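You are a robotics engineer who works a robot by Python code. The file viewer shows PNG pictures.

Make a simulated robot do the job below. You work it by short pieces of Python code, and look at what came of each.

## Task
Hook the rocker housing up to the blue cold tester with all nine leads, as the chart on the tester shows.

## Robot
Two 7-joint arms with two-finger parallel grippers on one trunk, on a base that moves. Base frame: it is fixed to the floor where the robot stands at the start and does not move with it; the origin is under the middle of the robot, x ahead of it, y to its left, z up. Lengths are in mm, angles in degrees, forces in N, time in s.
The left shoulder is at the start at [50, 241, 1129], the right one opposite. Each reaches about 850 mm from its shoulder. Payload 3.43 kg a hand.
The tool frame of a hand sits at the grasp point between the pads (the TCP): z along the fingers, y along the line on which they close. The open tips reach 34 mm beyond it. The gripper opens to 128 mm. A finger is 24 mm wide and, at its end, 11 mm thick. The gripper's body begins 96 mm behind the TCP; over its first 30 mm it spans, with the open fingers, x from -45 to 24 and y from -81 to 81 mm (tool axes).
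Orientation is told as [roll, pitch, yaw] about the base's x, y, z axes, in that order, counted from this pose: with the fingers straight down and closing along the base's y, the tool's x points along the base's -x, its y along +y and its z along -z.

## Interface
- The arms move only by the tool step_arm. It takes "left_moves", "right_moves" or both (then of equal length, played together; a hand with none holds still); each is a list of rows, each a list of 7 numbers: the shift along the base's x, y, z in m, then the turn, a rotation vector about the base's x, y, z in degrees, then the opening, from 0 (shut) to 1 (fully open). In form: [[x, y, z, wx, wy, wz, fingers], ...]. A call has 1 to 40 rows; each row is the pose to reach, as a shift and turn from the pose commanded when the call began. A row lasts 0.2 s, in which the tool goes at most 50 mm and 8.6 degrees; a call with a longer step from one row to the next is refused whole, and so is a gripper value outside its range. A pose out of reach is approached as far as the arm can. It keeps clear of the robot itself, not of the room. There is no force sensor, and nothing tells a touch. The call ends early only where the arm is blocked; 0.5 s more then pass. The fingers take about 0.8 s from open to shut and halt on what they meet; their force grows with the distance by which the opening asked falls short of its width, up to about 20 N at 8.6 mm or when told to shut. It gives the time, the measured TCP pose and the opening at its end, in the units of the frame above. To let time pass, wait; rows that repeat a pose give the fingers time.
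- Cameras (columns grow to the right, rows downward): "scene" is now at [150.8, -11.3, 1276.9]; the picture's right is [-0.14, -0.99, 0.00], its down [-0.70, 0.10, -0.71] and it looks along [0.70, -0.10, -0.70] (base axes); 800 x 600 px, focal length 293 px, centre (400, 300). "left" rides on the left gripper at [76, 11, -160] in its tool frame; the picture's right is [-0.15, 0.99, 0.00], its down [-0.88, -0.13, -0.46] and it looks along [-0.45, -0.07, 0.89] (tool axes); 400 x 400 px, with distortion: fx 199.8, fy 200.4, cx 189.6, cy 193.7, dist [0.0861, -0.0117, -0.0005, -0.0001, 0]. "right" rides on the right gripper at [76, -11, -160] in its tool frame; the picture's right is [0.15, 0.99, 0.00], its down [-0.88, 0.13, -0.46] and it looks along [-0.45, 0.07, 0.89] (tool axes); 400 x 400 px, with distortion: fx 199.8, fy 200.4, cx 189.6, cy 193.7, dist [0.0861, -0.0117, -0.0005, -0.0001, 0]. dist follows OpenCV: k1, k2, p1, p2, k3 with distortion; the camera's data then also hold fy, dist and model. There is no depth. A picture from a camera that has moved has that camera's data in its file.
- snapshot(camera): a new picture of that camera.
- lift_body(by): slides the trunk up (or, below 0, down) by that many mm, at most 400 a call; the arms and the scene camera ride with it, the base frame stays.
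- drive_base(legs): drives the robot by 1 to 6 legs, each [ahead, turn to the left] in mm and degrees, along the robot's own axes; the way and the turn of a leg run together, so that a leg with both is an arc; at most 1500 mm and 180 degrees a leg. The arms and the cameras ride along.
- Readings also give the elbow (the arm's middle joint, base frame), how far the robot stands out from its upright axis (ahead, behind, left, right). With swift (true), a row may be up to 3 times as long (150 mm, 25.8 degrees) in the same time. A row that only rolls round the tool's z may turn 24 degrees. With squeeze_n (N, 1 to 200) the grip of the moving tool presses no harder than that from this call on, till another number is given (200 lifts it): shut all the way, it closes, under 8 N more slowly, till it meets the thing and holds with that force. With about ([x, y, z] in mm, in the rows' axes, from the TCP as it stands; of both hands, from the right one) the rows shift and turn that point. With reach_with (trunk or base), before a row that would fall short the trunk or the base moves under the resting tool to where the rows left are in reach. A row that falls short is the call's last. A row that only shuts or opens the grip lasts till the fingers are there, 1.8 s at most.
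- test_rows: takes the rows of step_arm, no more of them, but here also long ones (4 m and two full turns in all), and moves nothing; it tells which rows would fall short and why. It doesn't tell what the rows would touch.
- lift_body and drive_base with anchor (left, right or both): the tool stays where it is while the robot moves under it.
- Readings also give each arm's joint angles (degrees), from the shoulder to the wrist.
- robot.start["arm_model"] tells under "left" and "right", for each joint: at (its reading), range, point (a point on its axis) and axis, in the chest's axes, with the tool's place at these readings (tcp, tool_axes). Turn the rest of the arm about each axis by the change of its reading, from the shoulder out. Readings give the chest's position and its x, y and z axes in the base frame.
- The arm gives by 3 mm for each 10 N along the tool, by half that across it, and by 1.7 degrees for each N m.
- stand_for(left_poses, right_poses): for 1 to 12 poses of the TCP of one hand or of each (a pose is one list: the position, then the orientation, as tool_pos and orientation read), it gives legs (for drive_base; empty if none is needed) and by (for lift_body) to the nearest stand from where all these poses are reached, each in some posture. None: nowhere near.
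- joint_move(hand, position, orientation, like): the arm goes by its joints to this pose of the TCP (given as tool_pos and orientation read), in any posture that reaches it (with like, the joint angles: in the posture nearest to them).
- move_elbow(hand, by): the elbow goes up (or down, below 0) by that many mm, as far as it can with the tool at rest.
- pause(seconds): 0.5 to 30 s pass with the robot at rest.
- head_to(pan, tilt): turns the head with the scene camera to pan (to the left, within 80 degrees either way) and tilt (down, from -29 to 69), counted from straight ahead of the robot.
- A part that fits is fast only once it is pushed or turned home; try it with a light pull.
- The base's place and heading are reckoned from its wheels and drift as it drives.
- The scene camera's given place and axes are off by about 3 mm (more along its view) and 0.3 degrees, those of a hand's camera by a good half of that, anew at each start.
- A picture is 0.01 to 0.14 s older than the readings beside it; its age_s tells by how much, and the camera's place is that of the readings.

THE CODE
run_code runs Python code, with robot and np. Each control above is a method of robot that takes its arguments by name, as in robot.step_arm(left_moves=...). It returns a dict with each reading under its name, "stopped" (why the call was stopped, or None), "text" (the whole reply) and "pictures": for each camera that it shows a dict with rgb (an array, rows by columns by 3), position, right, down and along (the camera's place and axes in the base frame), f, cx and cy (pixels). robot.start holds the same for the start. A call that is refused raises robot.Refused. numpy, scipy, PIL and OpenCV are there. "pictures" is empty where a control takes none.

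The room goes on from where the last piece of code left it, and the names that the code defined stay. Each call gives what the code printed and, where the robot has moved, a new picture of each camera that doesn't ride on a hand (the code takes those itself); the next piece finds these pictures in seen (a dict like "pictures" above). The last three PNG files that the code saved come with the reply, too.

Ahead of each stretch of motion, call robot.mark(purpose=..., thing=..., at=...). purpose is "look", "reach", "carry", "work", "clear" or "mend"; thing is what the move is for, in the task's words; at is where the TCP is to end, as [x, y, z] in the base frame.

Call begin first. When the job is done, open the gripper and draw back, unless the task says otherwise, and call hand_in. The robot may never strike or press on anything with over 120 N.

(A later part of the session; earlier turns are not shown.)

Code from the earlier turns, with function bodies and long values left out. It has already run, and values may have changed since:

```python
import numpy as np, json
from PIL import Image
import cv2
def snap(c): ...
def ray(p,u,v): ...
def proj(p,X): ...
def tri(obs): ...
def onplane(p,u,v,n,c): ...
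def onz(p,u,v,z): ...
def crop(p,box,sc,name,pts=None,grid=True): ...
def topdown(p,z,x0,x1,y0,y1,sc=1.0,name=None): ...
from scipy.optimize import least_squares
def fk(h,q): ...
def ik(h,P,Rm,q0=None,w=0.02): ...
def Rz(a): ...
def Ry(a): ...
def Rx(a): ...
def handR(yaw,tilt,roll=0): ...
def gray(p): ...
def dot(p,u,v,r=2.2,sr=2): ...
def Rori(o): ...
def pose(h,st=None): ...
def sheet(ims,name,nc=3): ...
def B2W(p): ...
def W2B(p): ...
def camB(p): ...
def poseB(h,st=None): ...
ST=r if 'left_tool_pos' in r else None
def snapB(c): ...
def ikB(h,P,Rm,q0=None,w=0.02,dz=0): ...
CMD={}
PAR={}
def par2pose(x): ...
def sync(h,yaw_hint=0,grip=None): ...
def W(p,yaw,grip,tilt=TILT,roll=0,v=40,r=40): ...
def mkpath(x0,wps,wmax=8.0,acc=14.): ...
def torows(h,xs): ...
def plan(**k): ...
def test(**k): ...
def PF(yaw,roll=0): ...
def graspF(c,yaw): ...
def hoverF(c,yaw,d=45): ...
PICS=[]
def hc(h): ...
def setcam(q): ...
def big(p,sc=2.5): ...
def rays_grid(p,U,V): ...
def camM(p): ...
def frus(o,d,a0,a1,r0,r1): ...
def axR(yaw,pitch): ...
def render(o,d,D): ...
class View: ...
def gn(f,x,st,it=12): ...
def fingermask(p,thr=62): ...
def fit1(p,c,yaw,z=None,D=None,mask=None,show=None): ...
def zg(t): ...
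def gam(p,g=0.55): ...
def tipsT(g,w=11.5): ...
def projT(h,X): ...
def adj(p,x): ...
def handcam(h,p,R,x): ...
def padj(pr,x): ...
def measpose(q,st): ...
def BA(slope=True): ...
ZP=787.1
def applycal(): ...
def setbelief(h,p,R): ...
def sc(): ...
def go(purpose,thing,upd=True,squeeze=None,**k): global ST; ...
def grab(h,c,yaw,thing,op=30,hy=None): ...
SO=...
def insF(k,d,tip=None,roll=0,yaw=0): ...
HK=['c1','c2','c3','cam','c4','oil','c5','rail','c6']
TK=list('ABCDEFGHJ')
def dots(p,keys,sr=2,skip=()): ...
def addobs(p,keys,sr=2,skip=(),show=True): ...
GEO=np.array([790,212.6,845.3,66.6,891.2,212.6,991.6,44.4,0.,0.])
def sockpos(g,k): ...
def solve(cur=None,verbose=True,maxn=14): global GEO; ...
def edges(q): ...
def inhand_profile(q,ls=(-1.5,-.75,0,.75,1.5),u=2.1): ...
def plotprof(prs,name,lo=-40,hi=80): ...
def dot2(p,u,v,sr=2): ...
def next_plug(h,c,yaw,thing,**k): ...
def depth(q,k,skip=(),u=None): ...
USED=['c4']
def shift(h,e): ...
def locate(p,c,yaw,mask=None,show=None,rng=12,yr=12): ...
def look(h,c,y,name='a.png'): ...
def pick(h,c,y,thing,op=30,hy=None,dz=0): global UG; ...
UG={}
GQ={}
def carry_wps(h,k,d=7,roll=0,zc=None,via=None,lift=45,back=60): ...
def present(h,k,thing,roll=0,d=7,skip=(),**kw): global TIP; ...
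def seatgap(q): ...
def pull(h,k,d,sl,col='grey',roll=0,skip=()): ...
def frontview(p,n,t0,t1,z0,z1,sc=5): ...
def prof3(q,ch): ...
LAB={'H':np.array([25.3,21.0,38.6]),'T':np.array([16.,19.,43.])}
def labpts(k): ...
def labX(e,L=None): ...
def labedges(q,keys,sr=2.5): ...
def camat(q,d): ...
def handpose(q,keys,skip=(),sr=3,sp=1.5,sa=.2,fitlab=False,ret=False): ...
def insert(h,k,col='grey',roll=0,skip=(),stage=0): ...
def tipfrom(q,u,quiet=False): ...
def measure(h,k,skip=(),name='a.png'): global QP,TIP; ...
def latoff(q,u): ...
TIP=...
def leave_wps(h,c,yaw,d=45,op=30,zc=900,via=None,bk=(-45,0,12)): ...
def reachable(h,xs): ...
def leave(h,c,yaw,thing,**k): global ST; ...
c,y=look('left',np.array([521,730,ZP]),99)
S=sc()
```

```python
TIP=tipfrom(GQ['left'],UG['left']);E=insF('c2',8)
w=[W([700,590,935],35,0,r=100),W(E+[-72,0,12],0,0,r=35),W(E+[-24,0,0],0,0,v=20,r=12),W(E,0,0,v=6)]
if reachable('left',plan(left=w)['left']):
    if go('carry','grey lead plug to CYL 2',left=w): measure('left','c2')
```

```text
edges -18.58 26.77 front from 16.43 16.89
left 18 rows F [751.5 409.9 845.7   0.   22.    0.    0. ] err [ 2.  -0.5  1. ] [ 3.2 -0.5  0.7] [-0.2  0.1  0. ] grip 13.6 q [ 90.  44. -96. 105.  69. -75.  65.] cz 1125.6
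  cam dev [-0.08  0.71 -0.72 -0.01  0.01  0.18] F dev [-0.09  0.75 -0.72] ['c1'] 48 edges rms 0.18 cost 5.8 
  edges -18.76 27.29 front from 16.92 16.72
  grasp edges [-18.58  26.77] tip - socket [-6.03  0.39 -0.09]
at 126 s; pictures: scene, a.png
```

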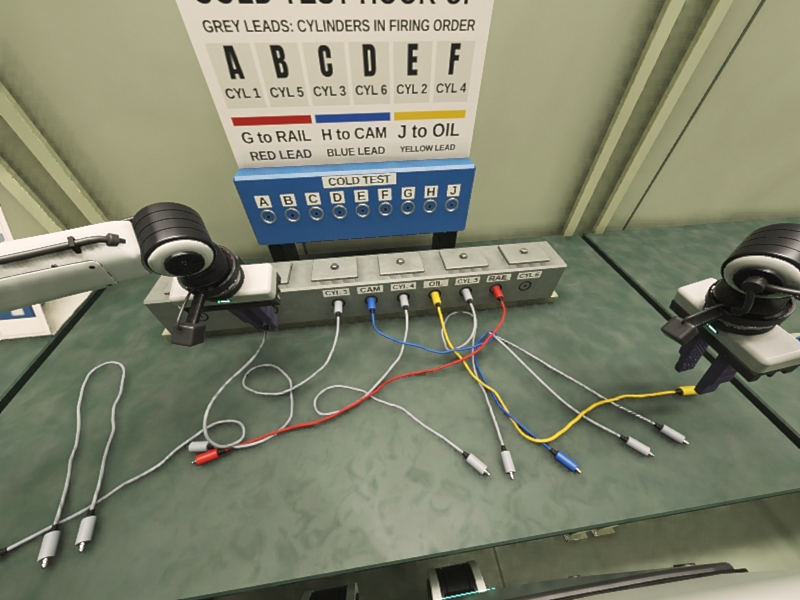

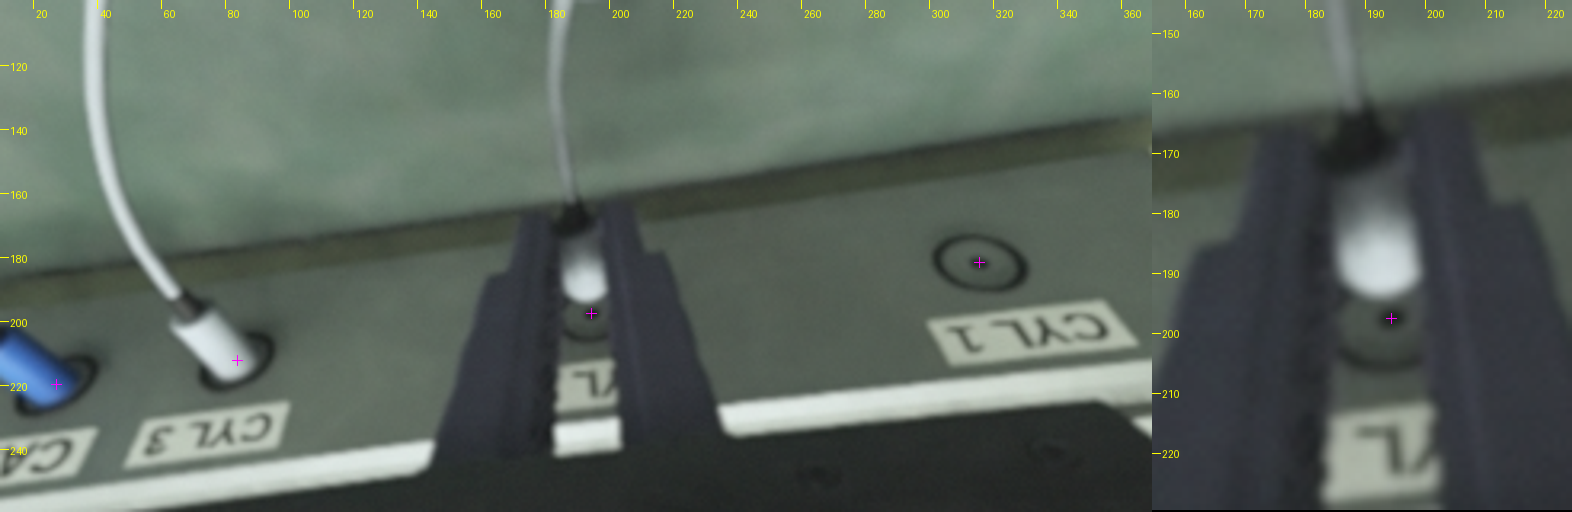

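```python
insert('left','c2')
```

```text
left 4 rows F [765.4 409.9 845.7   0.   22.    0.    0. ] err [-3.6 -0.3  0.7] [-3.5  0.3  0.5] [ 0.5  0.2 -0.5] grip 13.6 q [ 90.  42. -95. 103.  70. -75.  63.] cz 1125.8
  cam dev [ 0.92  0.14  0.38 -0.07 -0.04  0.11] F dev [-2.78  0.26  0.34] ['c1'] 48 edges rms 0.21 cost 6.0 
  edges -18.68 27.51 front from 17.13 16.79
  => tip - socket [3.37 0.05 0.27] slip 0.14
left 3 rows F [776.4 409.9 845.7   0.   22.    0.    0. ] err [-7.3  0.   2.4] [-7.4  0.2  1.1] [ 0.5  1.  -0.7] grip 13.6 q [ 90.  41. -95. 100.  71. -75.  61.] cz 1125.7
  cam dev [ 0.74  0.13 -1.58 -0.04 -0.08  0.23] F dev [-7.11  0.26  0.64] ['c1'] 46 edges rms 0.23 cost 7.3 
  edges -18.67 27.43 front from 17.05 16.8
  => tip - socket [10.05  0.01  0.21] slip 0.11
  gap 16.88
left 2 rows F [767.3 409.9 845.7   0.   22.    0.    0. ] err [-0.5 -0.1  0.7] [ 2.3  1.  -0.5] [ 0.6 -0.2 -0.5] grip 13.6 q [ 90.  42. -95. 102.  69. -74.  63.] cz 1125.2
  cam dev [ 1.91  0.05  0.17 -0.15 -0.05  0.11] F dev [2.05 0.2  0.22] ['c1'] 46 edges rms 0.21 cost 6.8 
  edges -18.75 27.46 front from 17.08 16.73
  => tip - socket [10.05  0.    0.34] slip 0.09
  gap 17.25
HOLDS
at 128 s; pictures: scene, a.png
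```

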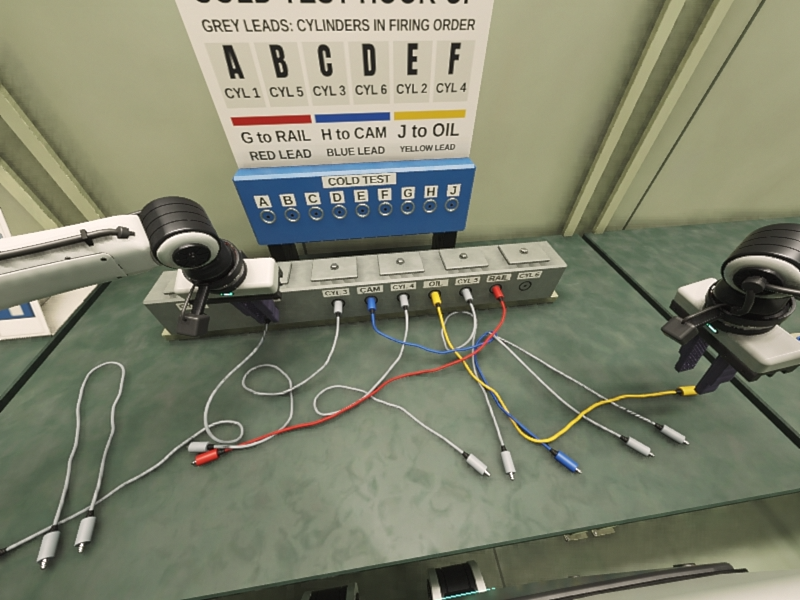

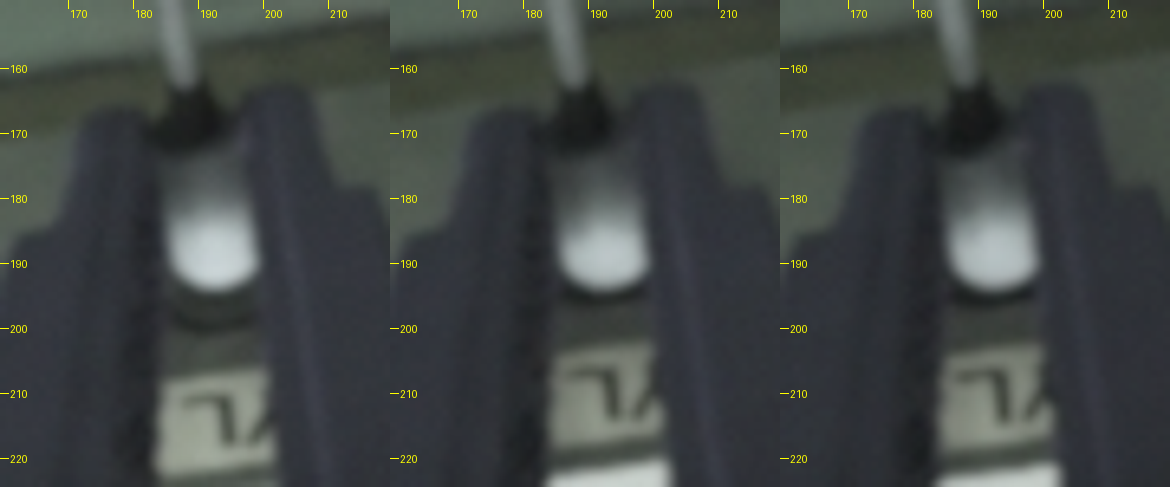

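```python
S=sc();c,y=locate(S,[471,606],-170,rng=9)
if leave('left',c,y,'grey lead plug'): c,y=look('left',c,y)
```

```text
plug scene [471.3 608.2 787.1] -162.4 e 10.0
left 24 rows F [ 489.3  613.9  825.5 -162.4   22.     0.    30. ] err [-2.2 -1.2  1. ] [-1.5 -0.7  0.7] [-0.1 -0.1 -0.2] grip 29.8 q [  83.   82.  -92.  111.  102.  -98. -134.] cz 1128.2
 plug left [471.9 608.4 787.1] -163.4 e 4.0
 plug scene [471.  608.3 787.1] -162.0 e 9.7
at 134 s; pictures: scene, a.png
```

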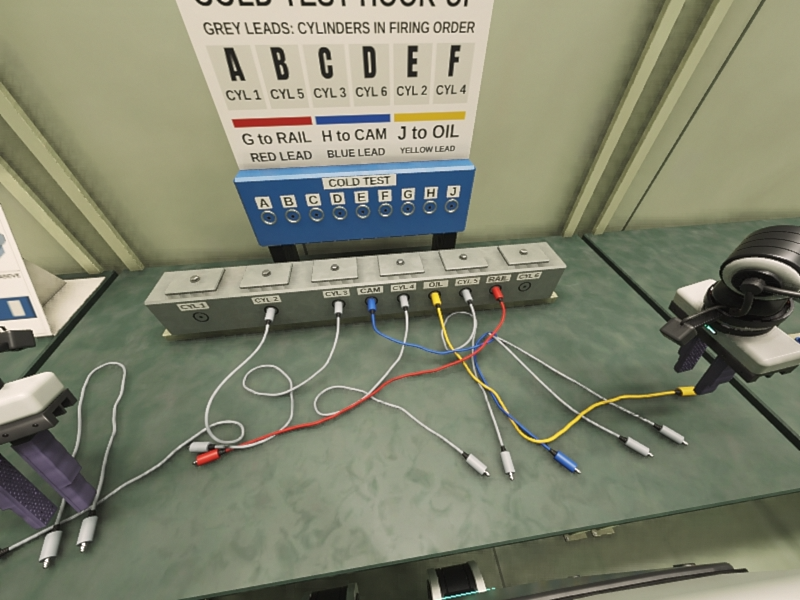

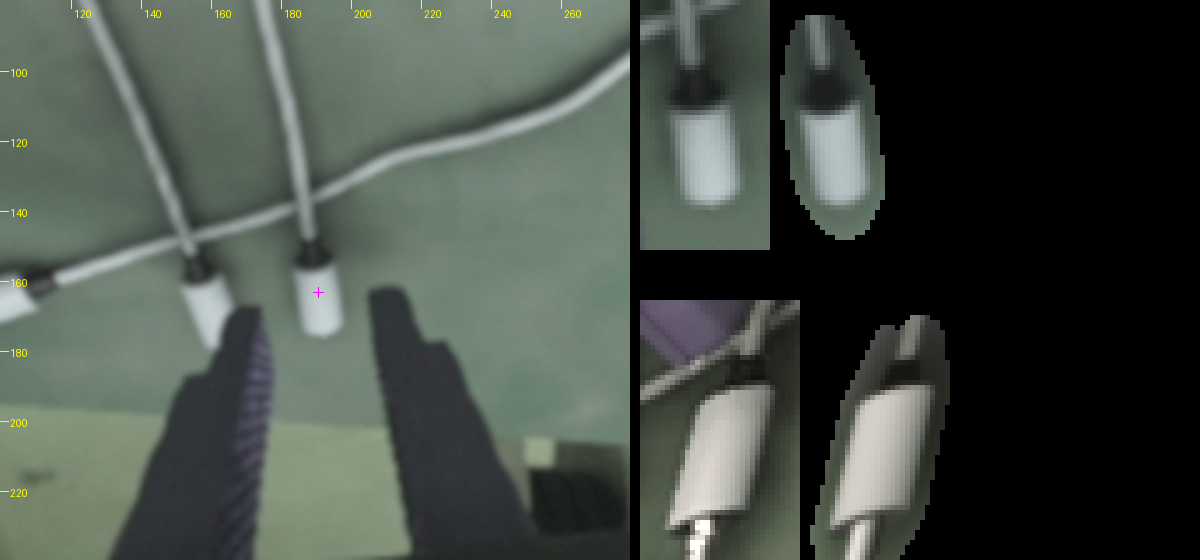

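```python
if pick('left',c+[-.3,0,0],y,'grey lead plug',op=25): present('left','c1','grey lead plug to CYL 1',lift=55,d=8)
```

```text
left 5 rows F [ 473.6  609.   783.8 -163.4   22.     0.     0. ] err [-1.7  0.4  0.5] [-2.2  2.1 -0.4] [ 0.   0.  -0.3] grip 13.4 q [  78.   83.  -94.  113.   98.  -91. -135.] cz 1128.2
  edges -20.65 24.61 front from 14.42 14.89
  u 3.26 front planned 14.91 seen 14.65 -> u 3.18
  edges -20.65 24.61 front from 14.51 14.95
left 29 rows F [753.1 542.1 845.8   0.   22.    0.    0. ] err [-0.9 -0.3  0.2] [-0.4 -1.3 -0.6] [-0.  -0.  -0.1] grip 13.4 q [ 86.  62. -91. 104.  72. -70.  46.] cz 1128.2
  cam dev [ 1.4   0.35 -0.84 -0.05 -0.04  0.11] F dev [ 1.42  0.35 -0.83] [] 20 edges rms 0.15 cost 2.0 
  edges -21.01 24.83 front from 14.72 14.6
  grasp edges [-20.65  24.61] tip - socket [-7.13 -0.22 -0.99]
at 142 s; pictures: scene, a.png
```

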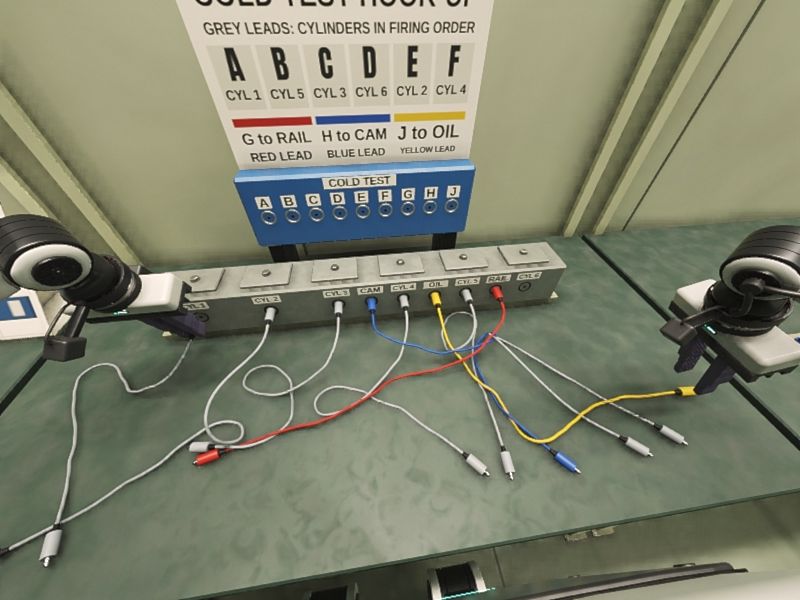

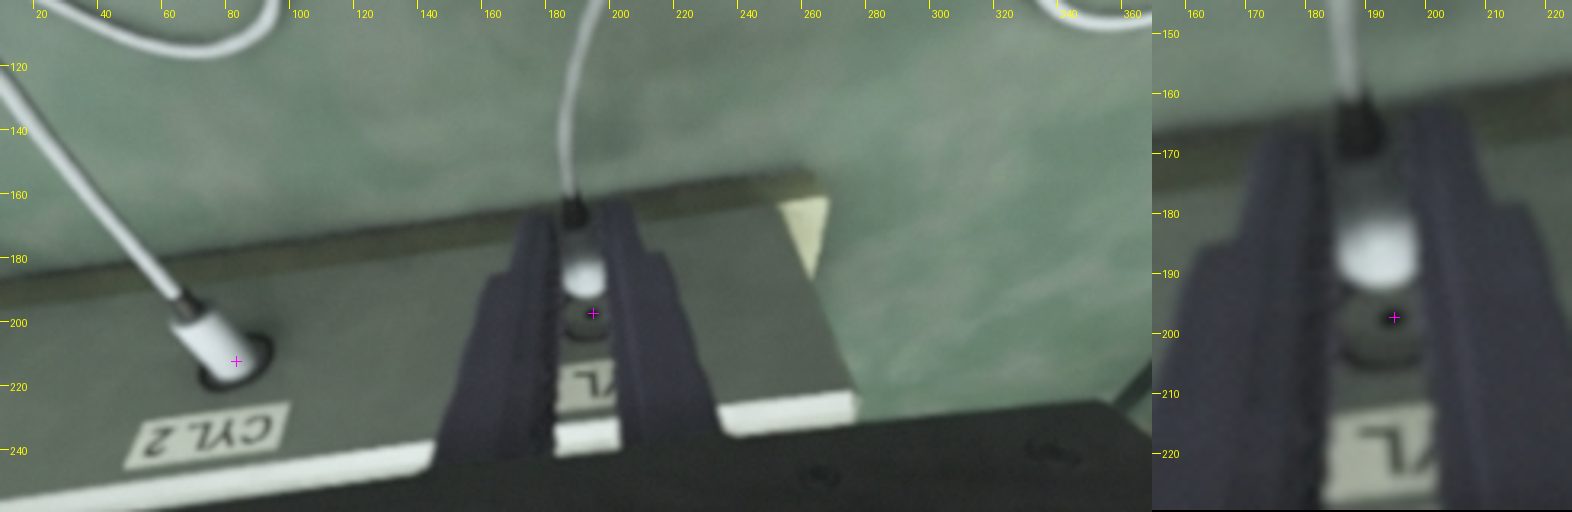

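```python
setbelief('left',*handpose(QP,HK,USED,sp=.7));print(PAR['left'][:3]+TIP-SO['c1'])
insert('left','c1')
```

```text
cam dev [ 0.71  0.63 -0.34  0.03 -0.05  0.2 ] F dev [ 0.74  0.7  -0.33] ['c1'] 20 edges rms 0.19 cost 3.1 
[-7.814  0.107 -0.482]
left 4 rows F [767.1 542.1 845.8   0.   22.    0.    0. ] err [-1.6 -0.6  1. ] [-2.4  0.1  1.1] [-0.   0.3  0.1] grip 13.4 q [ 88.  60. -93. 101.  73. -70.  44.] cz 1126.3
  cam dev [-0.67 -0.83 -0.26 -0.06 -0.04 -0.03] F dev [-0.81 -0.85 -0.32] [] 20 edges rms 0.15 cost 1.5 
  edges -20.87 24.81 front from 14.7 14.73
  => tip - socket [ 5.27 -0.82 -0.43] slip 0.06
left 3 rows F [778.1 542.1 845.8   0.   22.    0.    0. ] err [-8.3  0.6  1.6] [-7.6 -0.3  0.6] [0.2 1.4 0.2] grip 13.4 q [ 88.  58. -93.  98.  75. -70.  43.] cz 1126.6
  cam dev [ 1.63 -0.7   0.15 -0.03 -0.05  0.09] F dev [-7.4  -0.56 -0.14] [] 20 edges rms 0.13 cost 1.9 
  edges -22.55 24.69 front from 14.59 13.09
  => tip - socket [ 8.85 -0.46 -0.7 ] slip -0.82
  gap 18.48
left 2 rows F [768.8 542.1 845.8   0.   22.    0.    0. ] err [ 1.8 -2.4  1.5] [ 0.9 -0.6 -0.8] [ 0.1 -0.  -0.1] grip 13.4 q [ 88.  60. -93. 100.  73. -69.  44.] cz 1126.3
  cam dev [ 1.37  1.22 -1.02 -0.06 -0.01  0.17] F dev [ 3.23 -1.15 -1.01] [] 20 edges rms 0.07 cost 2.2 
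  edges -22.34 24.64 front from 14.54 13.29
  => tip - socket [10.15 -1.11 -1.01] slip -0.74
  gap 18.67
HOLDS
at 145 s; pictures: scene, a.png
```

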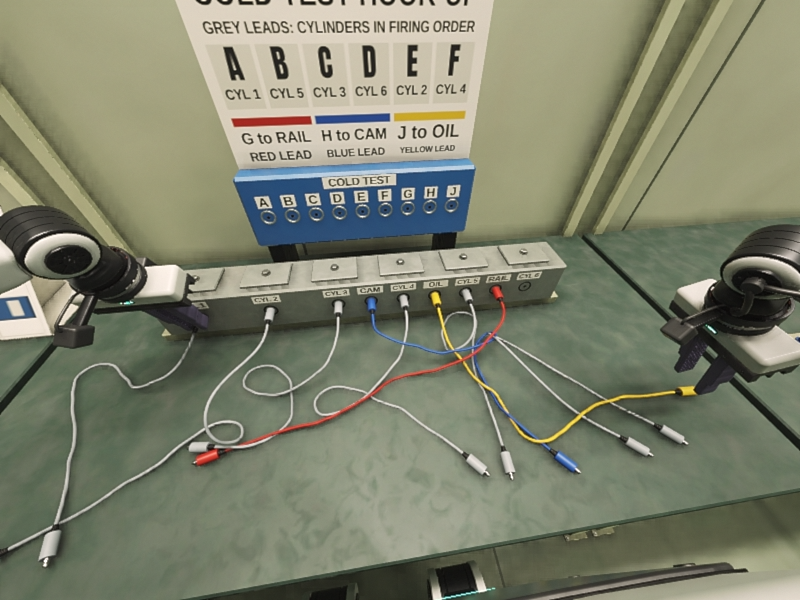

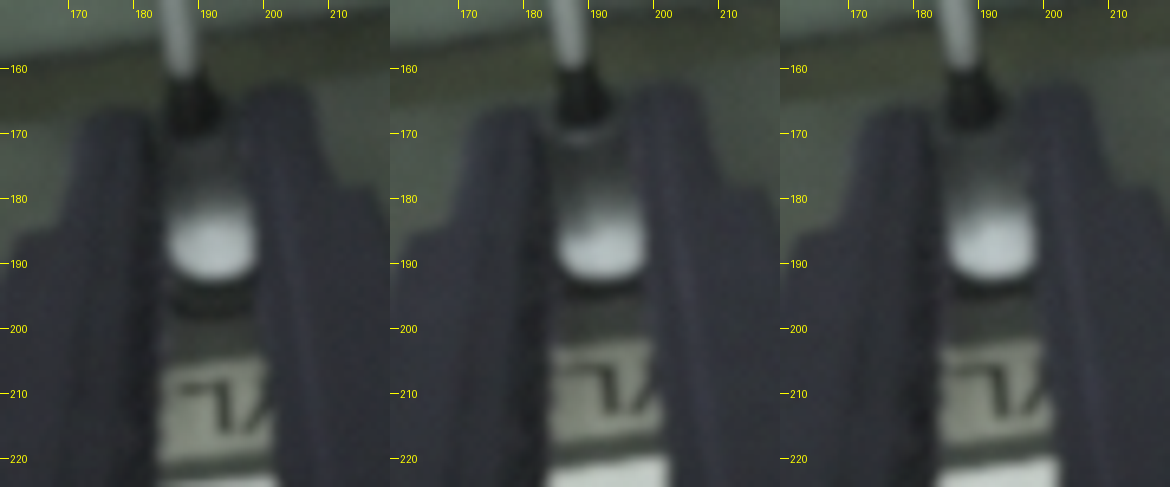

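```python
def release(h):
    global ST
    robot.mark(purpose='clear',thing='seated plug',at=[round(float(a),1) for a in B2W(CMD[h][0])])
    r=robot.step_arm(**{h+'_moves':[[0,0,0,0,0,0,28/128.]]});PAR[h][6]=28;ST={a:b for a,b in r.items() if a!='pictures'}
def seatfit(p,k,mask=None,show=None):
    def pose_(x): 
        R=axR(x[1],x[2]);return SO[k]+[x[0],x[3],x[4]]-R[:,0]*14.2,R
    v=View(p,*pose_([0,0,0,0,0]),mask=mask,pad=1.5)
    wt=8 if p['name']=='scene' else 8
    x,e=gn(lambda x:np.r_[v.res(*pose_(x)),x[1:]/[2,2,.3,.3]*wt*3],[0,0,0,0,0],[.5,2,2,.4,.4])
    if show is not None: show.append(Image.fromarray(v.res(*pose_(x),show=True)).resize((v.w*12,v.h*6),Image.BICUBIC))
    return np.round(x,2),round(e,1)
release('left');q=hc('left');print('gap after release',seatgap(q),edges(q))
sheet([crop(gam(x,.8),(160,150,220,225),6.5,None) for x in PICS[-2:]],'a.png',4)
def sc_reg(S):
    o=dots(S,TK+HK,1,USED);f=lambda d:np.r_[((np.atleast_2d(proj(adj(S,d),[SO[k] for k in o]))-np.array(list(o.values())))/.15).ravel(),d/[.8,.8,.8,.08,.08,.08]]
    if not o: return S
    return adj(S,least_squares(f,np.zeros(6),loss='soft_l1').x)
S=sc_reg(sc());ims=[]
for k in USED:
    if k!='c1': print(k,seatfit(S,k,show=ims))
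sheet(ims,'b.png',4)
```

```text
gap after release 18.6 [-20.54  26.84]
c4 (array([ 0.45, -0.17,  1.59, -0.21,  0.11]), np.float64(7.0))
c5 (array([-0.24, -0.2 , -0.31, -0.2 ,  0.36]), np.float64(8.1))
oil (array([ 0.26, -0.81,  2.33, -0.37,  0.17]), np.float64(8.2))
cam (array([-0.31,  0.67,  0.54,  0.02, -0.01]), np.float64(5.4))
c3 (array([ 0.12, -0.24,  0.32, -0.02,  0.12]), np.float64(7.1))
rail (array([-0.66, -1.03,  2.75, -0.08,  0.02]), np.float64(6.6))
c2 (array([ 0.79, -0.76,  2.92,  0.4 ,  0.26]), np.float64(7.2))
at 146 s; pictures: scene, a.png, b.png
```

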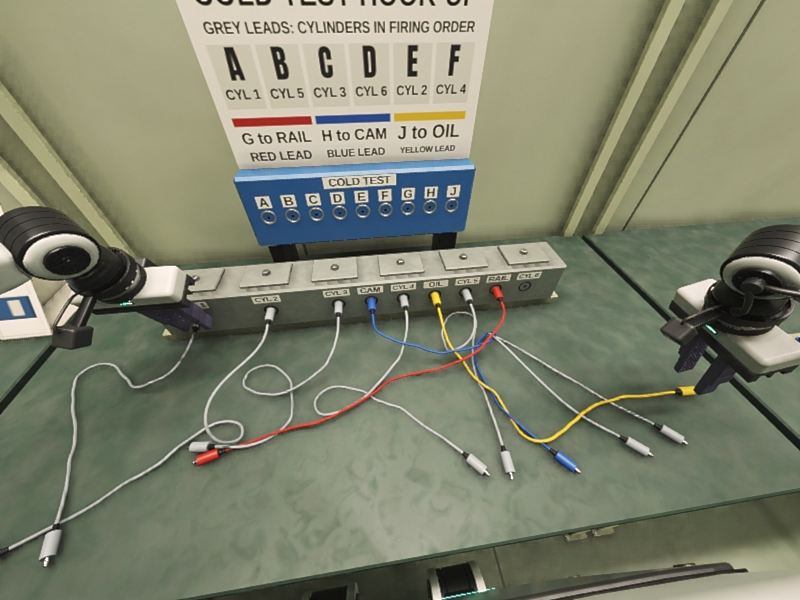

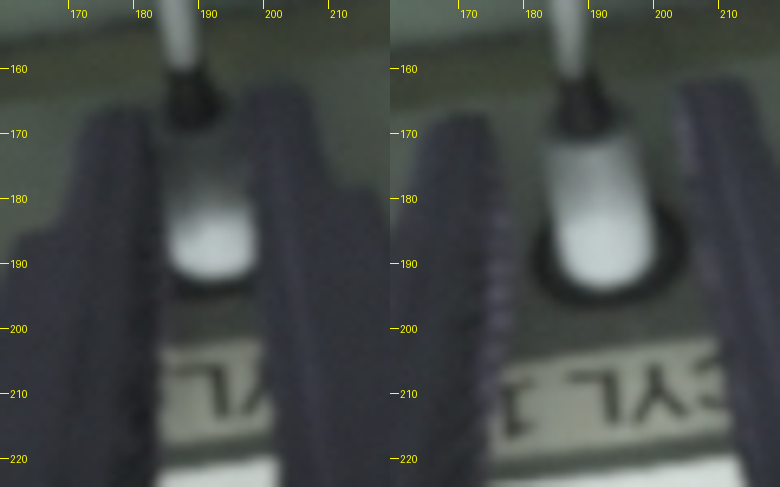

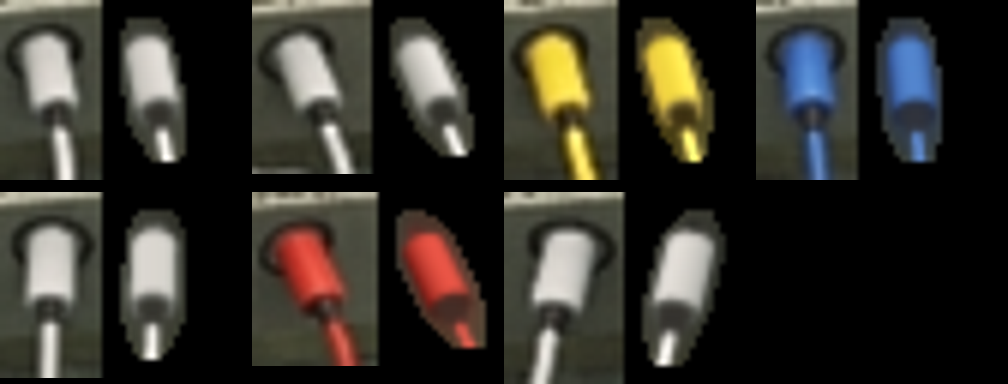

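```python
_,cam,_=handpose(q,HK,USED,sp=1.,ret=True);ims=[]
for k in('c1','c2'): print(k,seatfit(cam,k,show=ims))
sheet(ims,'b.png',4)
```

```text
cam dev [ 0.06 -0.38 -0.25  0.15 -0.05 -0.12] F dev [ 0.09 -0.32 -0.24] [] 24 edges rms 0.17 cost 2.3 
c1 (array([ 0.84, -0.4 ,  1.37, -0.27,  0.06]), np.float64(11.5))
c2 (array([ 0.05, -0.16,  0.63, -0.12,  0.12]), np.float64(6.3))
at 146 s; pictures: b.png
```

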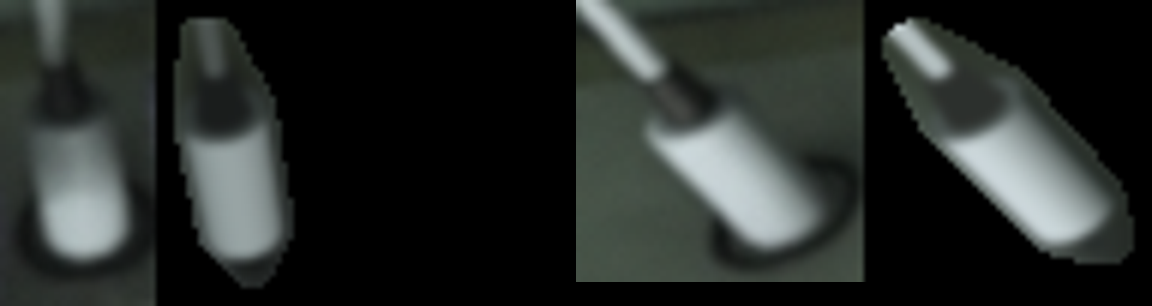

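```python
def leave(h,c,yaw,thing,**k):
    xs=leave_wps(h,c,yaw,**k)
    if not reachable(h,xs): return False
    if PAR[h][6]<20: release(h)
    return go('reach',thing,**{h:xs[1:]})
S=sc();c,y=locate(S,[461,645],-163,rng=9)
if leave('left',c,y,'CYL 1 lead free plug'):
    c,y=look('left',c,y);S=sc_reg(sc());ims=[];print([(k,seatfit(S,k,show=ims)) for k in('c1','c2','c3')]);sheet(ims,'b.png')
```

```text
plug scene [461.5 644.8 787.1] -159.3 e 12.8
left 24 rows F [ 479.1  651.5  825.5 -159.3   22.     0.    30. ] err [-2.5  0.7  0.5] [-1.3  3.6 -0.9] [-0.1 -0.  -0. ] grip 29.5 q [  76.   88.  -85.  108.  101.  -98. -139.] cz 1126.3
 plug left [462.1 644.9 787.1] -160.4 e 6.2
 plug scene [461.2 644.8 787.1] -158.7 e 11.0
[('c1', (array([0.07, 0.02, 3.72, 0.2 , 0.31]), np.float64(7.2))), ('c2', (array([ 0.96, -0.77,  2.93,  0.37,  0.12]), np.float64(7.6))), ('c3', (array([0., 0., 0., 0., 0.]), np.float64(7.2)))]
at 151 s; pictures: scene, a.png, b.png
```

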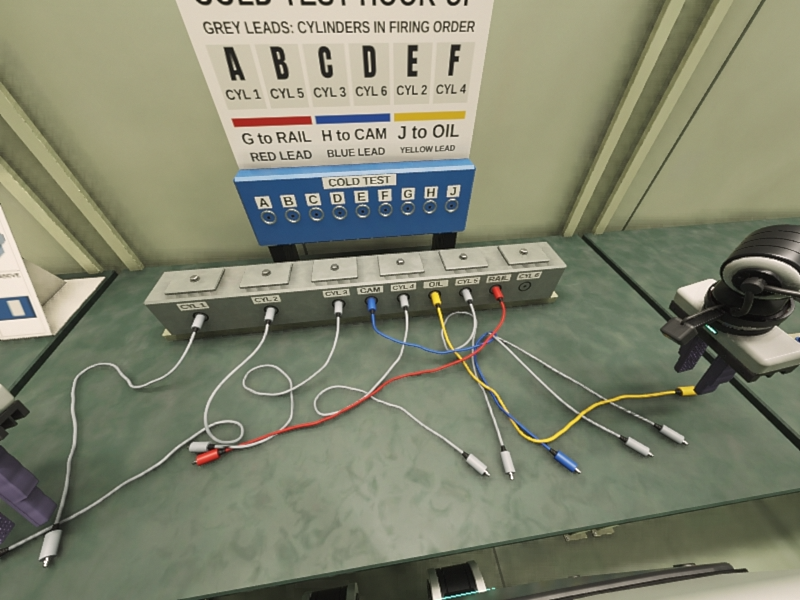

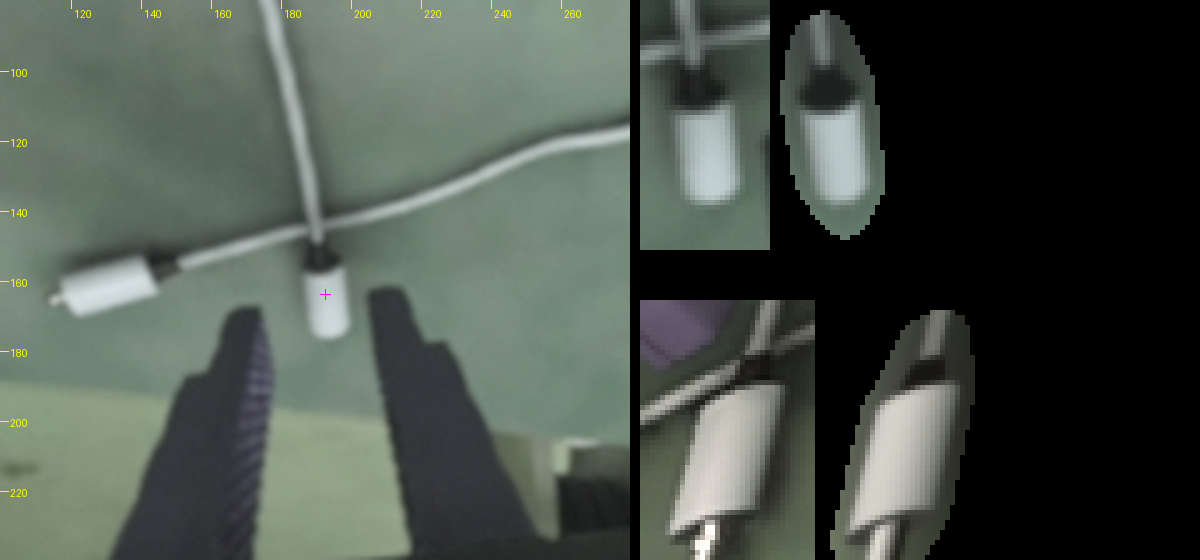

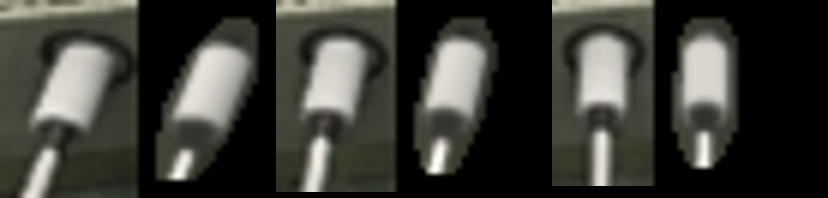

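```python
def tomeasure(h,k,thing,d=8,roll=0,**kw):
    global TIP
    TIP=tipfrom(GQ[h],UG[h],True);w=carry_wps(h,k,d,roll,**kw)
    if not reachable(h,plan(**{h:w})[h]): return False
    return go('carry',thing,**{h:w})
if pick('left',c+[-.3,0,0],y,'CYL 1 lead free plug',op=27):
    if tomeasure('left','A','grey lead plug from CYL 1 to tester socket A',d=14,lift=60,zc=960):
        q=hc('left');crop(gam(q,.8),(0,110,400,290),4.5,'a.png',proj(q,[SO[k] for k in TK]));frontview(q,GEO[4],130,440,965,1065,5).save('b.png')
```

```text
left 5 rows F [ 463.7  645.5  783.8 -160.4   22.     0.     0. ] err [-0.3 -2.4  1.4] [ 1.1 -1.3  0.7] [-0.2 -0.1 -0.3] grip 13.9 q [  71.   87.  -88.  110.   98.  -91. -140.] cz 1126.3
  edges -20.43 25.1 front from 15.83 15.79
  u 2.42 front planned 15.99 seen 15.81 -> u 2.37
left 29 rows F [846.  387.8 992.1   0.   22.    0.    0. ] err [ 0.6 -1.3  0.6] [ 1.4 -1.5 -0.8] [-0.2 -0.2 -0.3] grip 13.9 q [ 99.  28. -83.  75.  78. -87.  46.] cz 1129.0
at 159 s; pictures: scene, a.png, b.png
```

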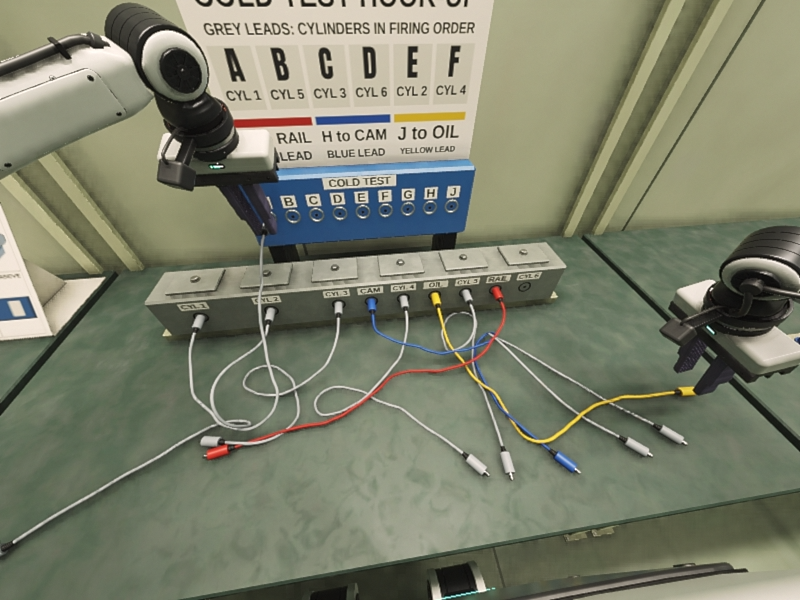

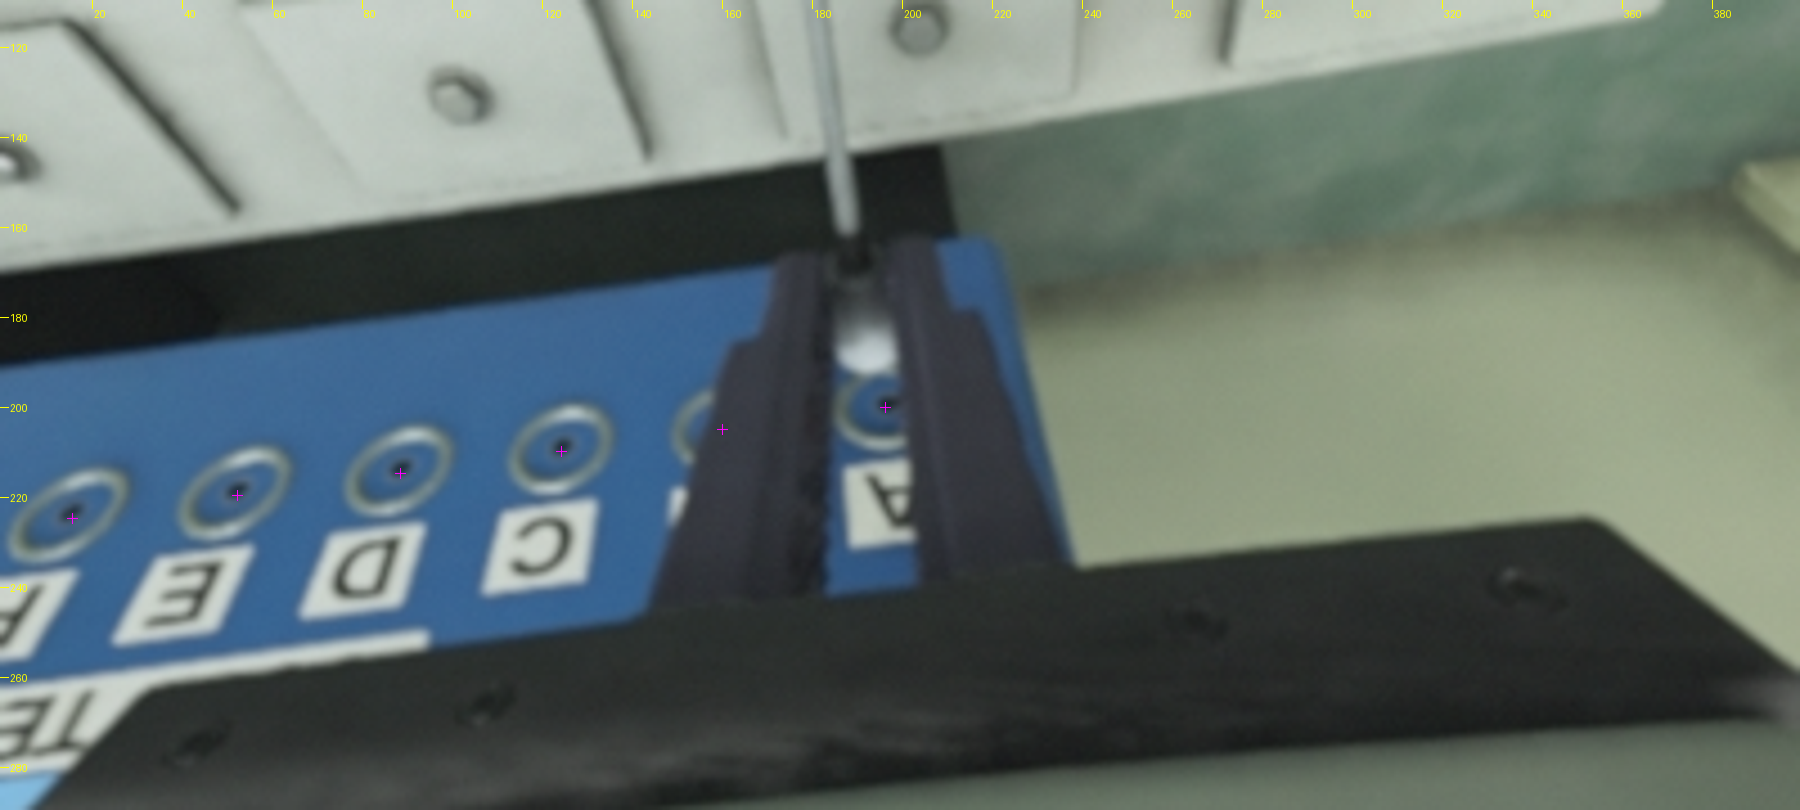

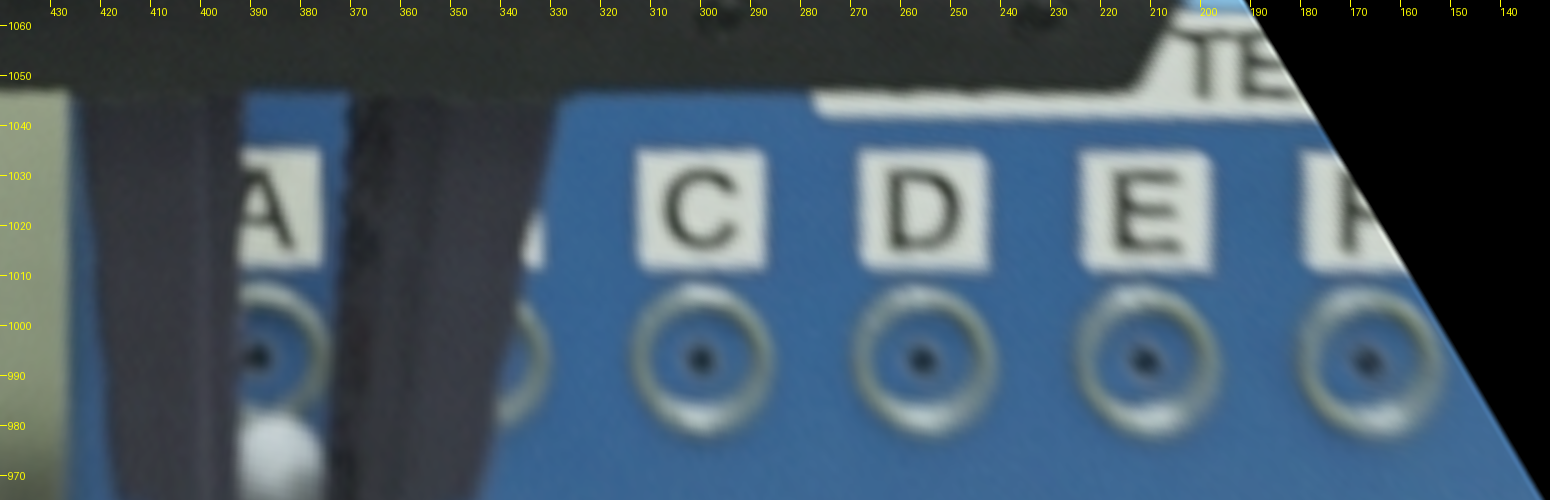

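```python
def finger_poly(h):
    m=np.zeros((400,400),np.uint8)
    for sg in(-1,1):
        pts=[[x,sg*y,z] for x in(-12.5,12.5) for y,z in((7,34),(19.5,34),(7,0),(27,0),(7,-90),(36,-90))]
        cv2.fillConvexPoly(m,cv2.convexHull(np.round(projT(h,np.array(pts,float))).astype(np.int32)),1)
    return m>0
FMASK={h:finger_poly(h) for h in('left','right')}
Hkeep={k:SO[k].copy() for k in HK};G0=GEO.copy()
addobs(q,TK,2,skip=['B']);pr,cam=solve(q);SO.update(Hkeep);print({k:SO[k] for k in 'AJ'})
LAB['T']=np.array([12.9,18,42.]);r=handpose(q,TK,['B'],fitlab=True,ret=True);LAB['T']=r[2]
handpose(q,TK,TK);handpose(q,TK,['B'],sp=.7)
im=Image.fromarray(q['rgb']);a=np.array(im);a[FMASK['left']]=a[FMASK['left']]//2+[100,0,0];Image.fromarray(a.astype(np.uint8)).crop((100,130,300,280)).resize((800,600)).save('b.png')
measure('left','A',skip=['B'])
```

```text
left {'A': (0.5, -0.7), 'C': (0.2, -1.0), 'D': (0.1, -1.1), 'E': (-0.2, -1.2), 'F': (-0.2, -1.4)}
GEO [786.53 211.96 848.79  66.1  885.81 212.12 994.43  43.99   0.18  -0.06] sd [0.7  0.42 0.71 0.13 0.88 0.45 0.61 0.09] cost 27.1 n 222
 cal [ 0.64  0.02 -0.47 -0.01 -0.04 -0.06 -0.07  0.1   0.27 -0.05 -0.01 -0.05  0.17 -0.07  0.08  0.04 -0.01  0.02]
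 pose corr [ 0.28 -0.26  0.1  -0.1  -0.02  0.11] res {'A': (0.0, 0.0), 'C': (-0.0, -0.0), 'D': (0.1, -0.0), 'E': (-0.1, 0.1), 'F': (0.0, -0.1)}
{'A': array([885.419, 388.088, 994.426]), 'J': array([886.194,  36.16 , 994.426])}
  cam dev [ 0.77 -0.46  0.19 -0.14  0.05  0.13] F dev [ 0.75 -0.51  0.18] ['A', 'C', 'D', 'E', 'F'] 46 edges rms 0.07 cost 2.5 [12.55 18.34 41.71]
  cam dev [ 0.78 -0.46  0.28 -0.08 -0.    0.14] F dev [ 0.78 -0.47  0.28] [] 46 edges rms 0.06 cost 1.3 
  cam dev [ 0.68 -0.45  0.24 -0.13  0.04  0.15] F dev [ 0.66 -0.49  0.23] ['A', 'C', 'D', 'E', 'F'] 46 edges rms 0.08 cost 3.1 
  cam dev [ 0.82 -0.46  0.19 -0.14  0.04  0.11] F dev [ 0.8  -0.51  0.18] ['C', 'D', 'E', 'F'] 46 edges rms 0.06 cost 2.3 
  edges -20.43 24.87 front from 15.67 15.84
  grasp edges [-20.43  25.1 ] tip - socket [-12.1   -1.93   0.17]
at 159 s; pictures: b.png, a.png
```

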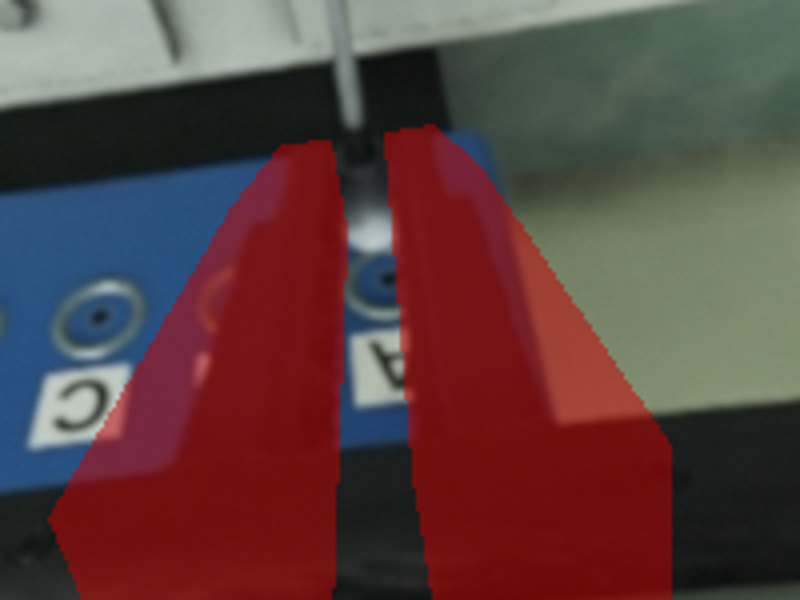

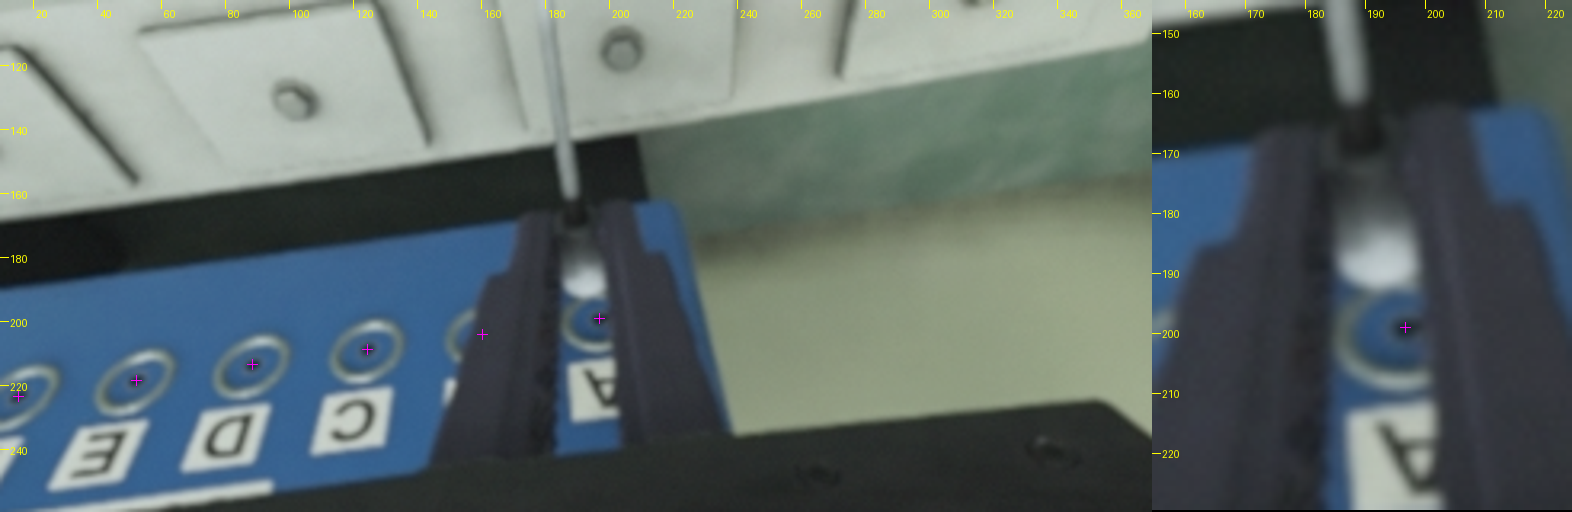

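```python
def finger_poly(h):
    m=np.zeros((400,400),np.uint8)
    for sg in(-1,1):
        pts=[[x,sg*y,z] for x in(-12.5,12.5) for y,z in((7,34),(19.5,34),(7,0),(25,0),(7,-90),(27,-90))]
        cv2.fillConvexPoly(m,cv2.convexHull(np.round(projT(h,np.array(pts,float))).astype(np.int32)),1)
    return m>0
FMASK={h:finger_poly(h) for h in('left','right')}
insert('left','A',skip=['B'])
```

```text
left 5 rows F [865.7 388.1 992.1   0.   22.    0.    0. ] err [-2.3 -0.8  0.4] [-1.1  0.3 -1.4] [ 0.5  0.4 -0.2] grip 13.9 q [ 99.  24. -83.  67.  78. -88.  42.] cz 1128.9
  cam dev [ 0.81  0.11  0.01 -0.09  0.13  0.2 ] F dev [-1.75  0.32 -0.11] ['C', 'D', 'E'] 44 edges rms 0.08 cost 2.4 
  edges -20.44 25.27 front from 16.05 15.83
  => tip - socket [ 4.45  0.29 -0.35] slip 0.19
left 3 rows F [876.7 388.1 992.1   0.   22.    0.    0. ] err [-6.1  0.1  0.7] [-5.2  0.3  0.6] [ 0.6  1.1 -0.2] grip 13.9 q [ 99.  22. -83.  63.  79. -88.  40.] cz 1128.9
  cam dev [ 0.15 -0.34  0.42 -0.1   0.2   0.14] F dev [-6.63 -0.1   0.14] ['C', 'D', 'E'] 46 edges rms 0.11 cost 3.3 
  edges -20.48 24.69 front from 15.5 15.79
  => tip - socket [10.31 -0.13 -0.44] slip -0.11
  gap 13.27
left 2 rows F [868.1 388.1 992.1   0.   22.    0.    0. ] err [ 2.6 -0.8 -0.7] [ 1.8  0.3 -0.8] [ 0.3  0.2 -0.4] grip 13.9 q [ 98.  24. -82.  67.  78. -87.  41.] cz 1126.7
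  cam dev [-0.4  -0.37 -0.17  0.11  0.09  0.25] F dev [ 2.06 -0.18 -0.24] ['C', 'D', 'E'] 48 edges rms 0.13 cost 4.2 
  edges -20.52 24.84 front from 15.64 15.75
  => tip - socket [10.43 -0.26 -0.37] slip -0.06
  gap 13.8
HOLDS
at 162 s; pictures: scene, a.png
```

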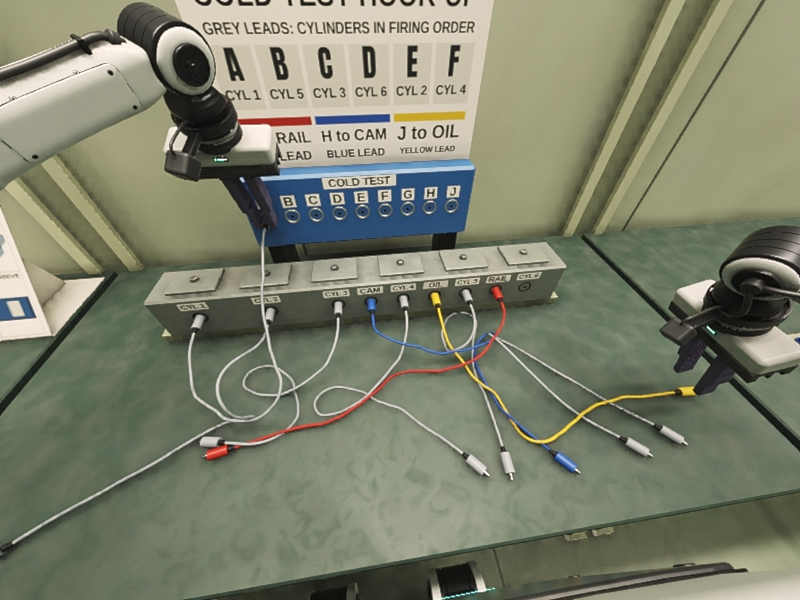

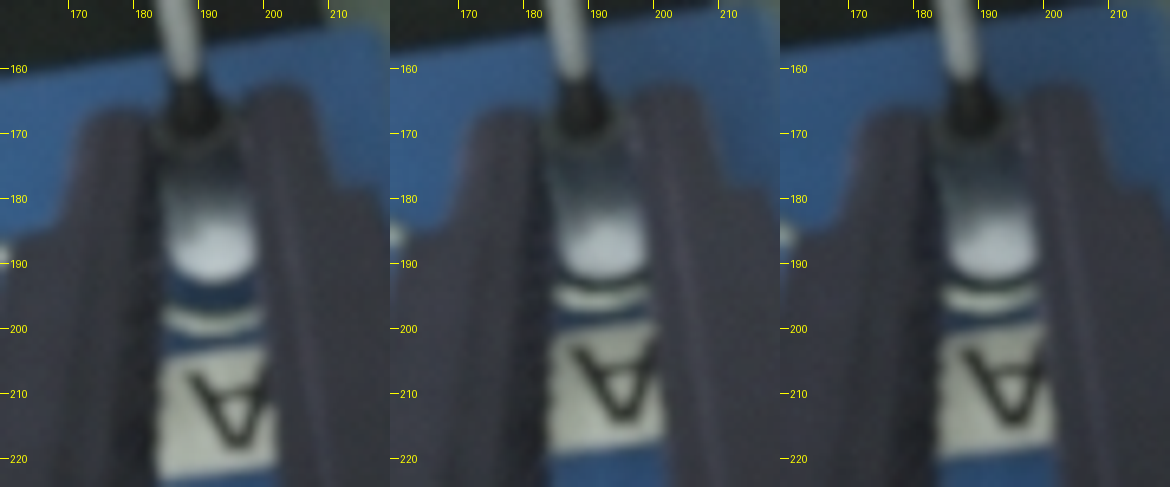

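```python
S=sc_reg(sc());crop(S,(170,330,420,480),7,'a.png');topdown(S,784,430,800,60,760,2.5,'b.png');
```

```text
at 162 s; pictures: a.png, b.png
```

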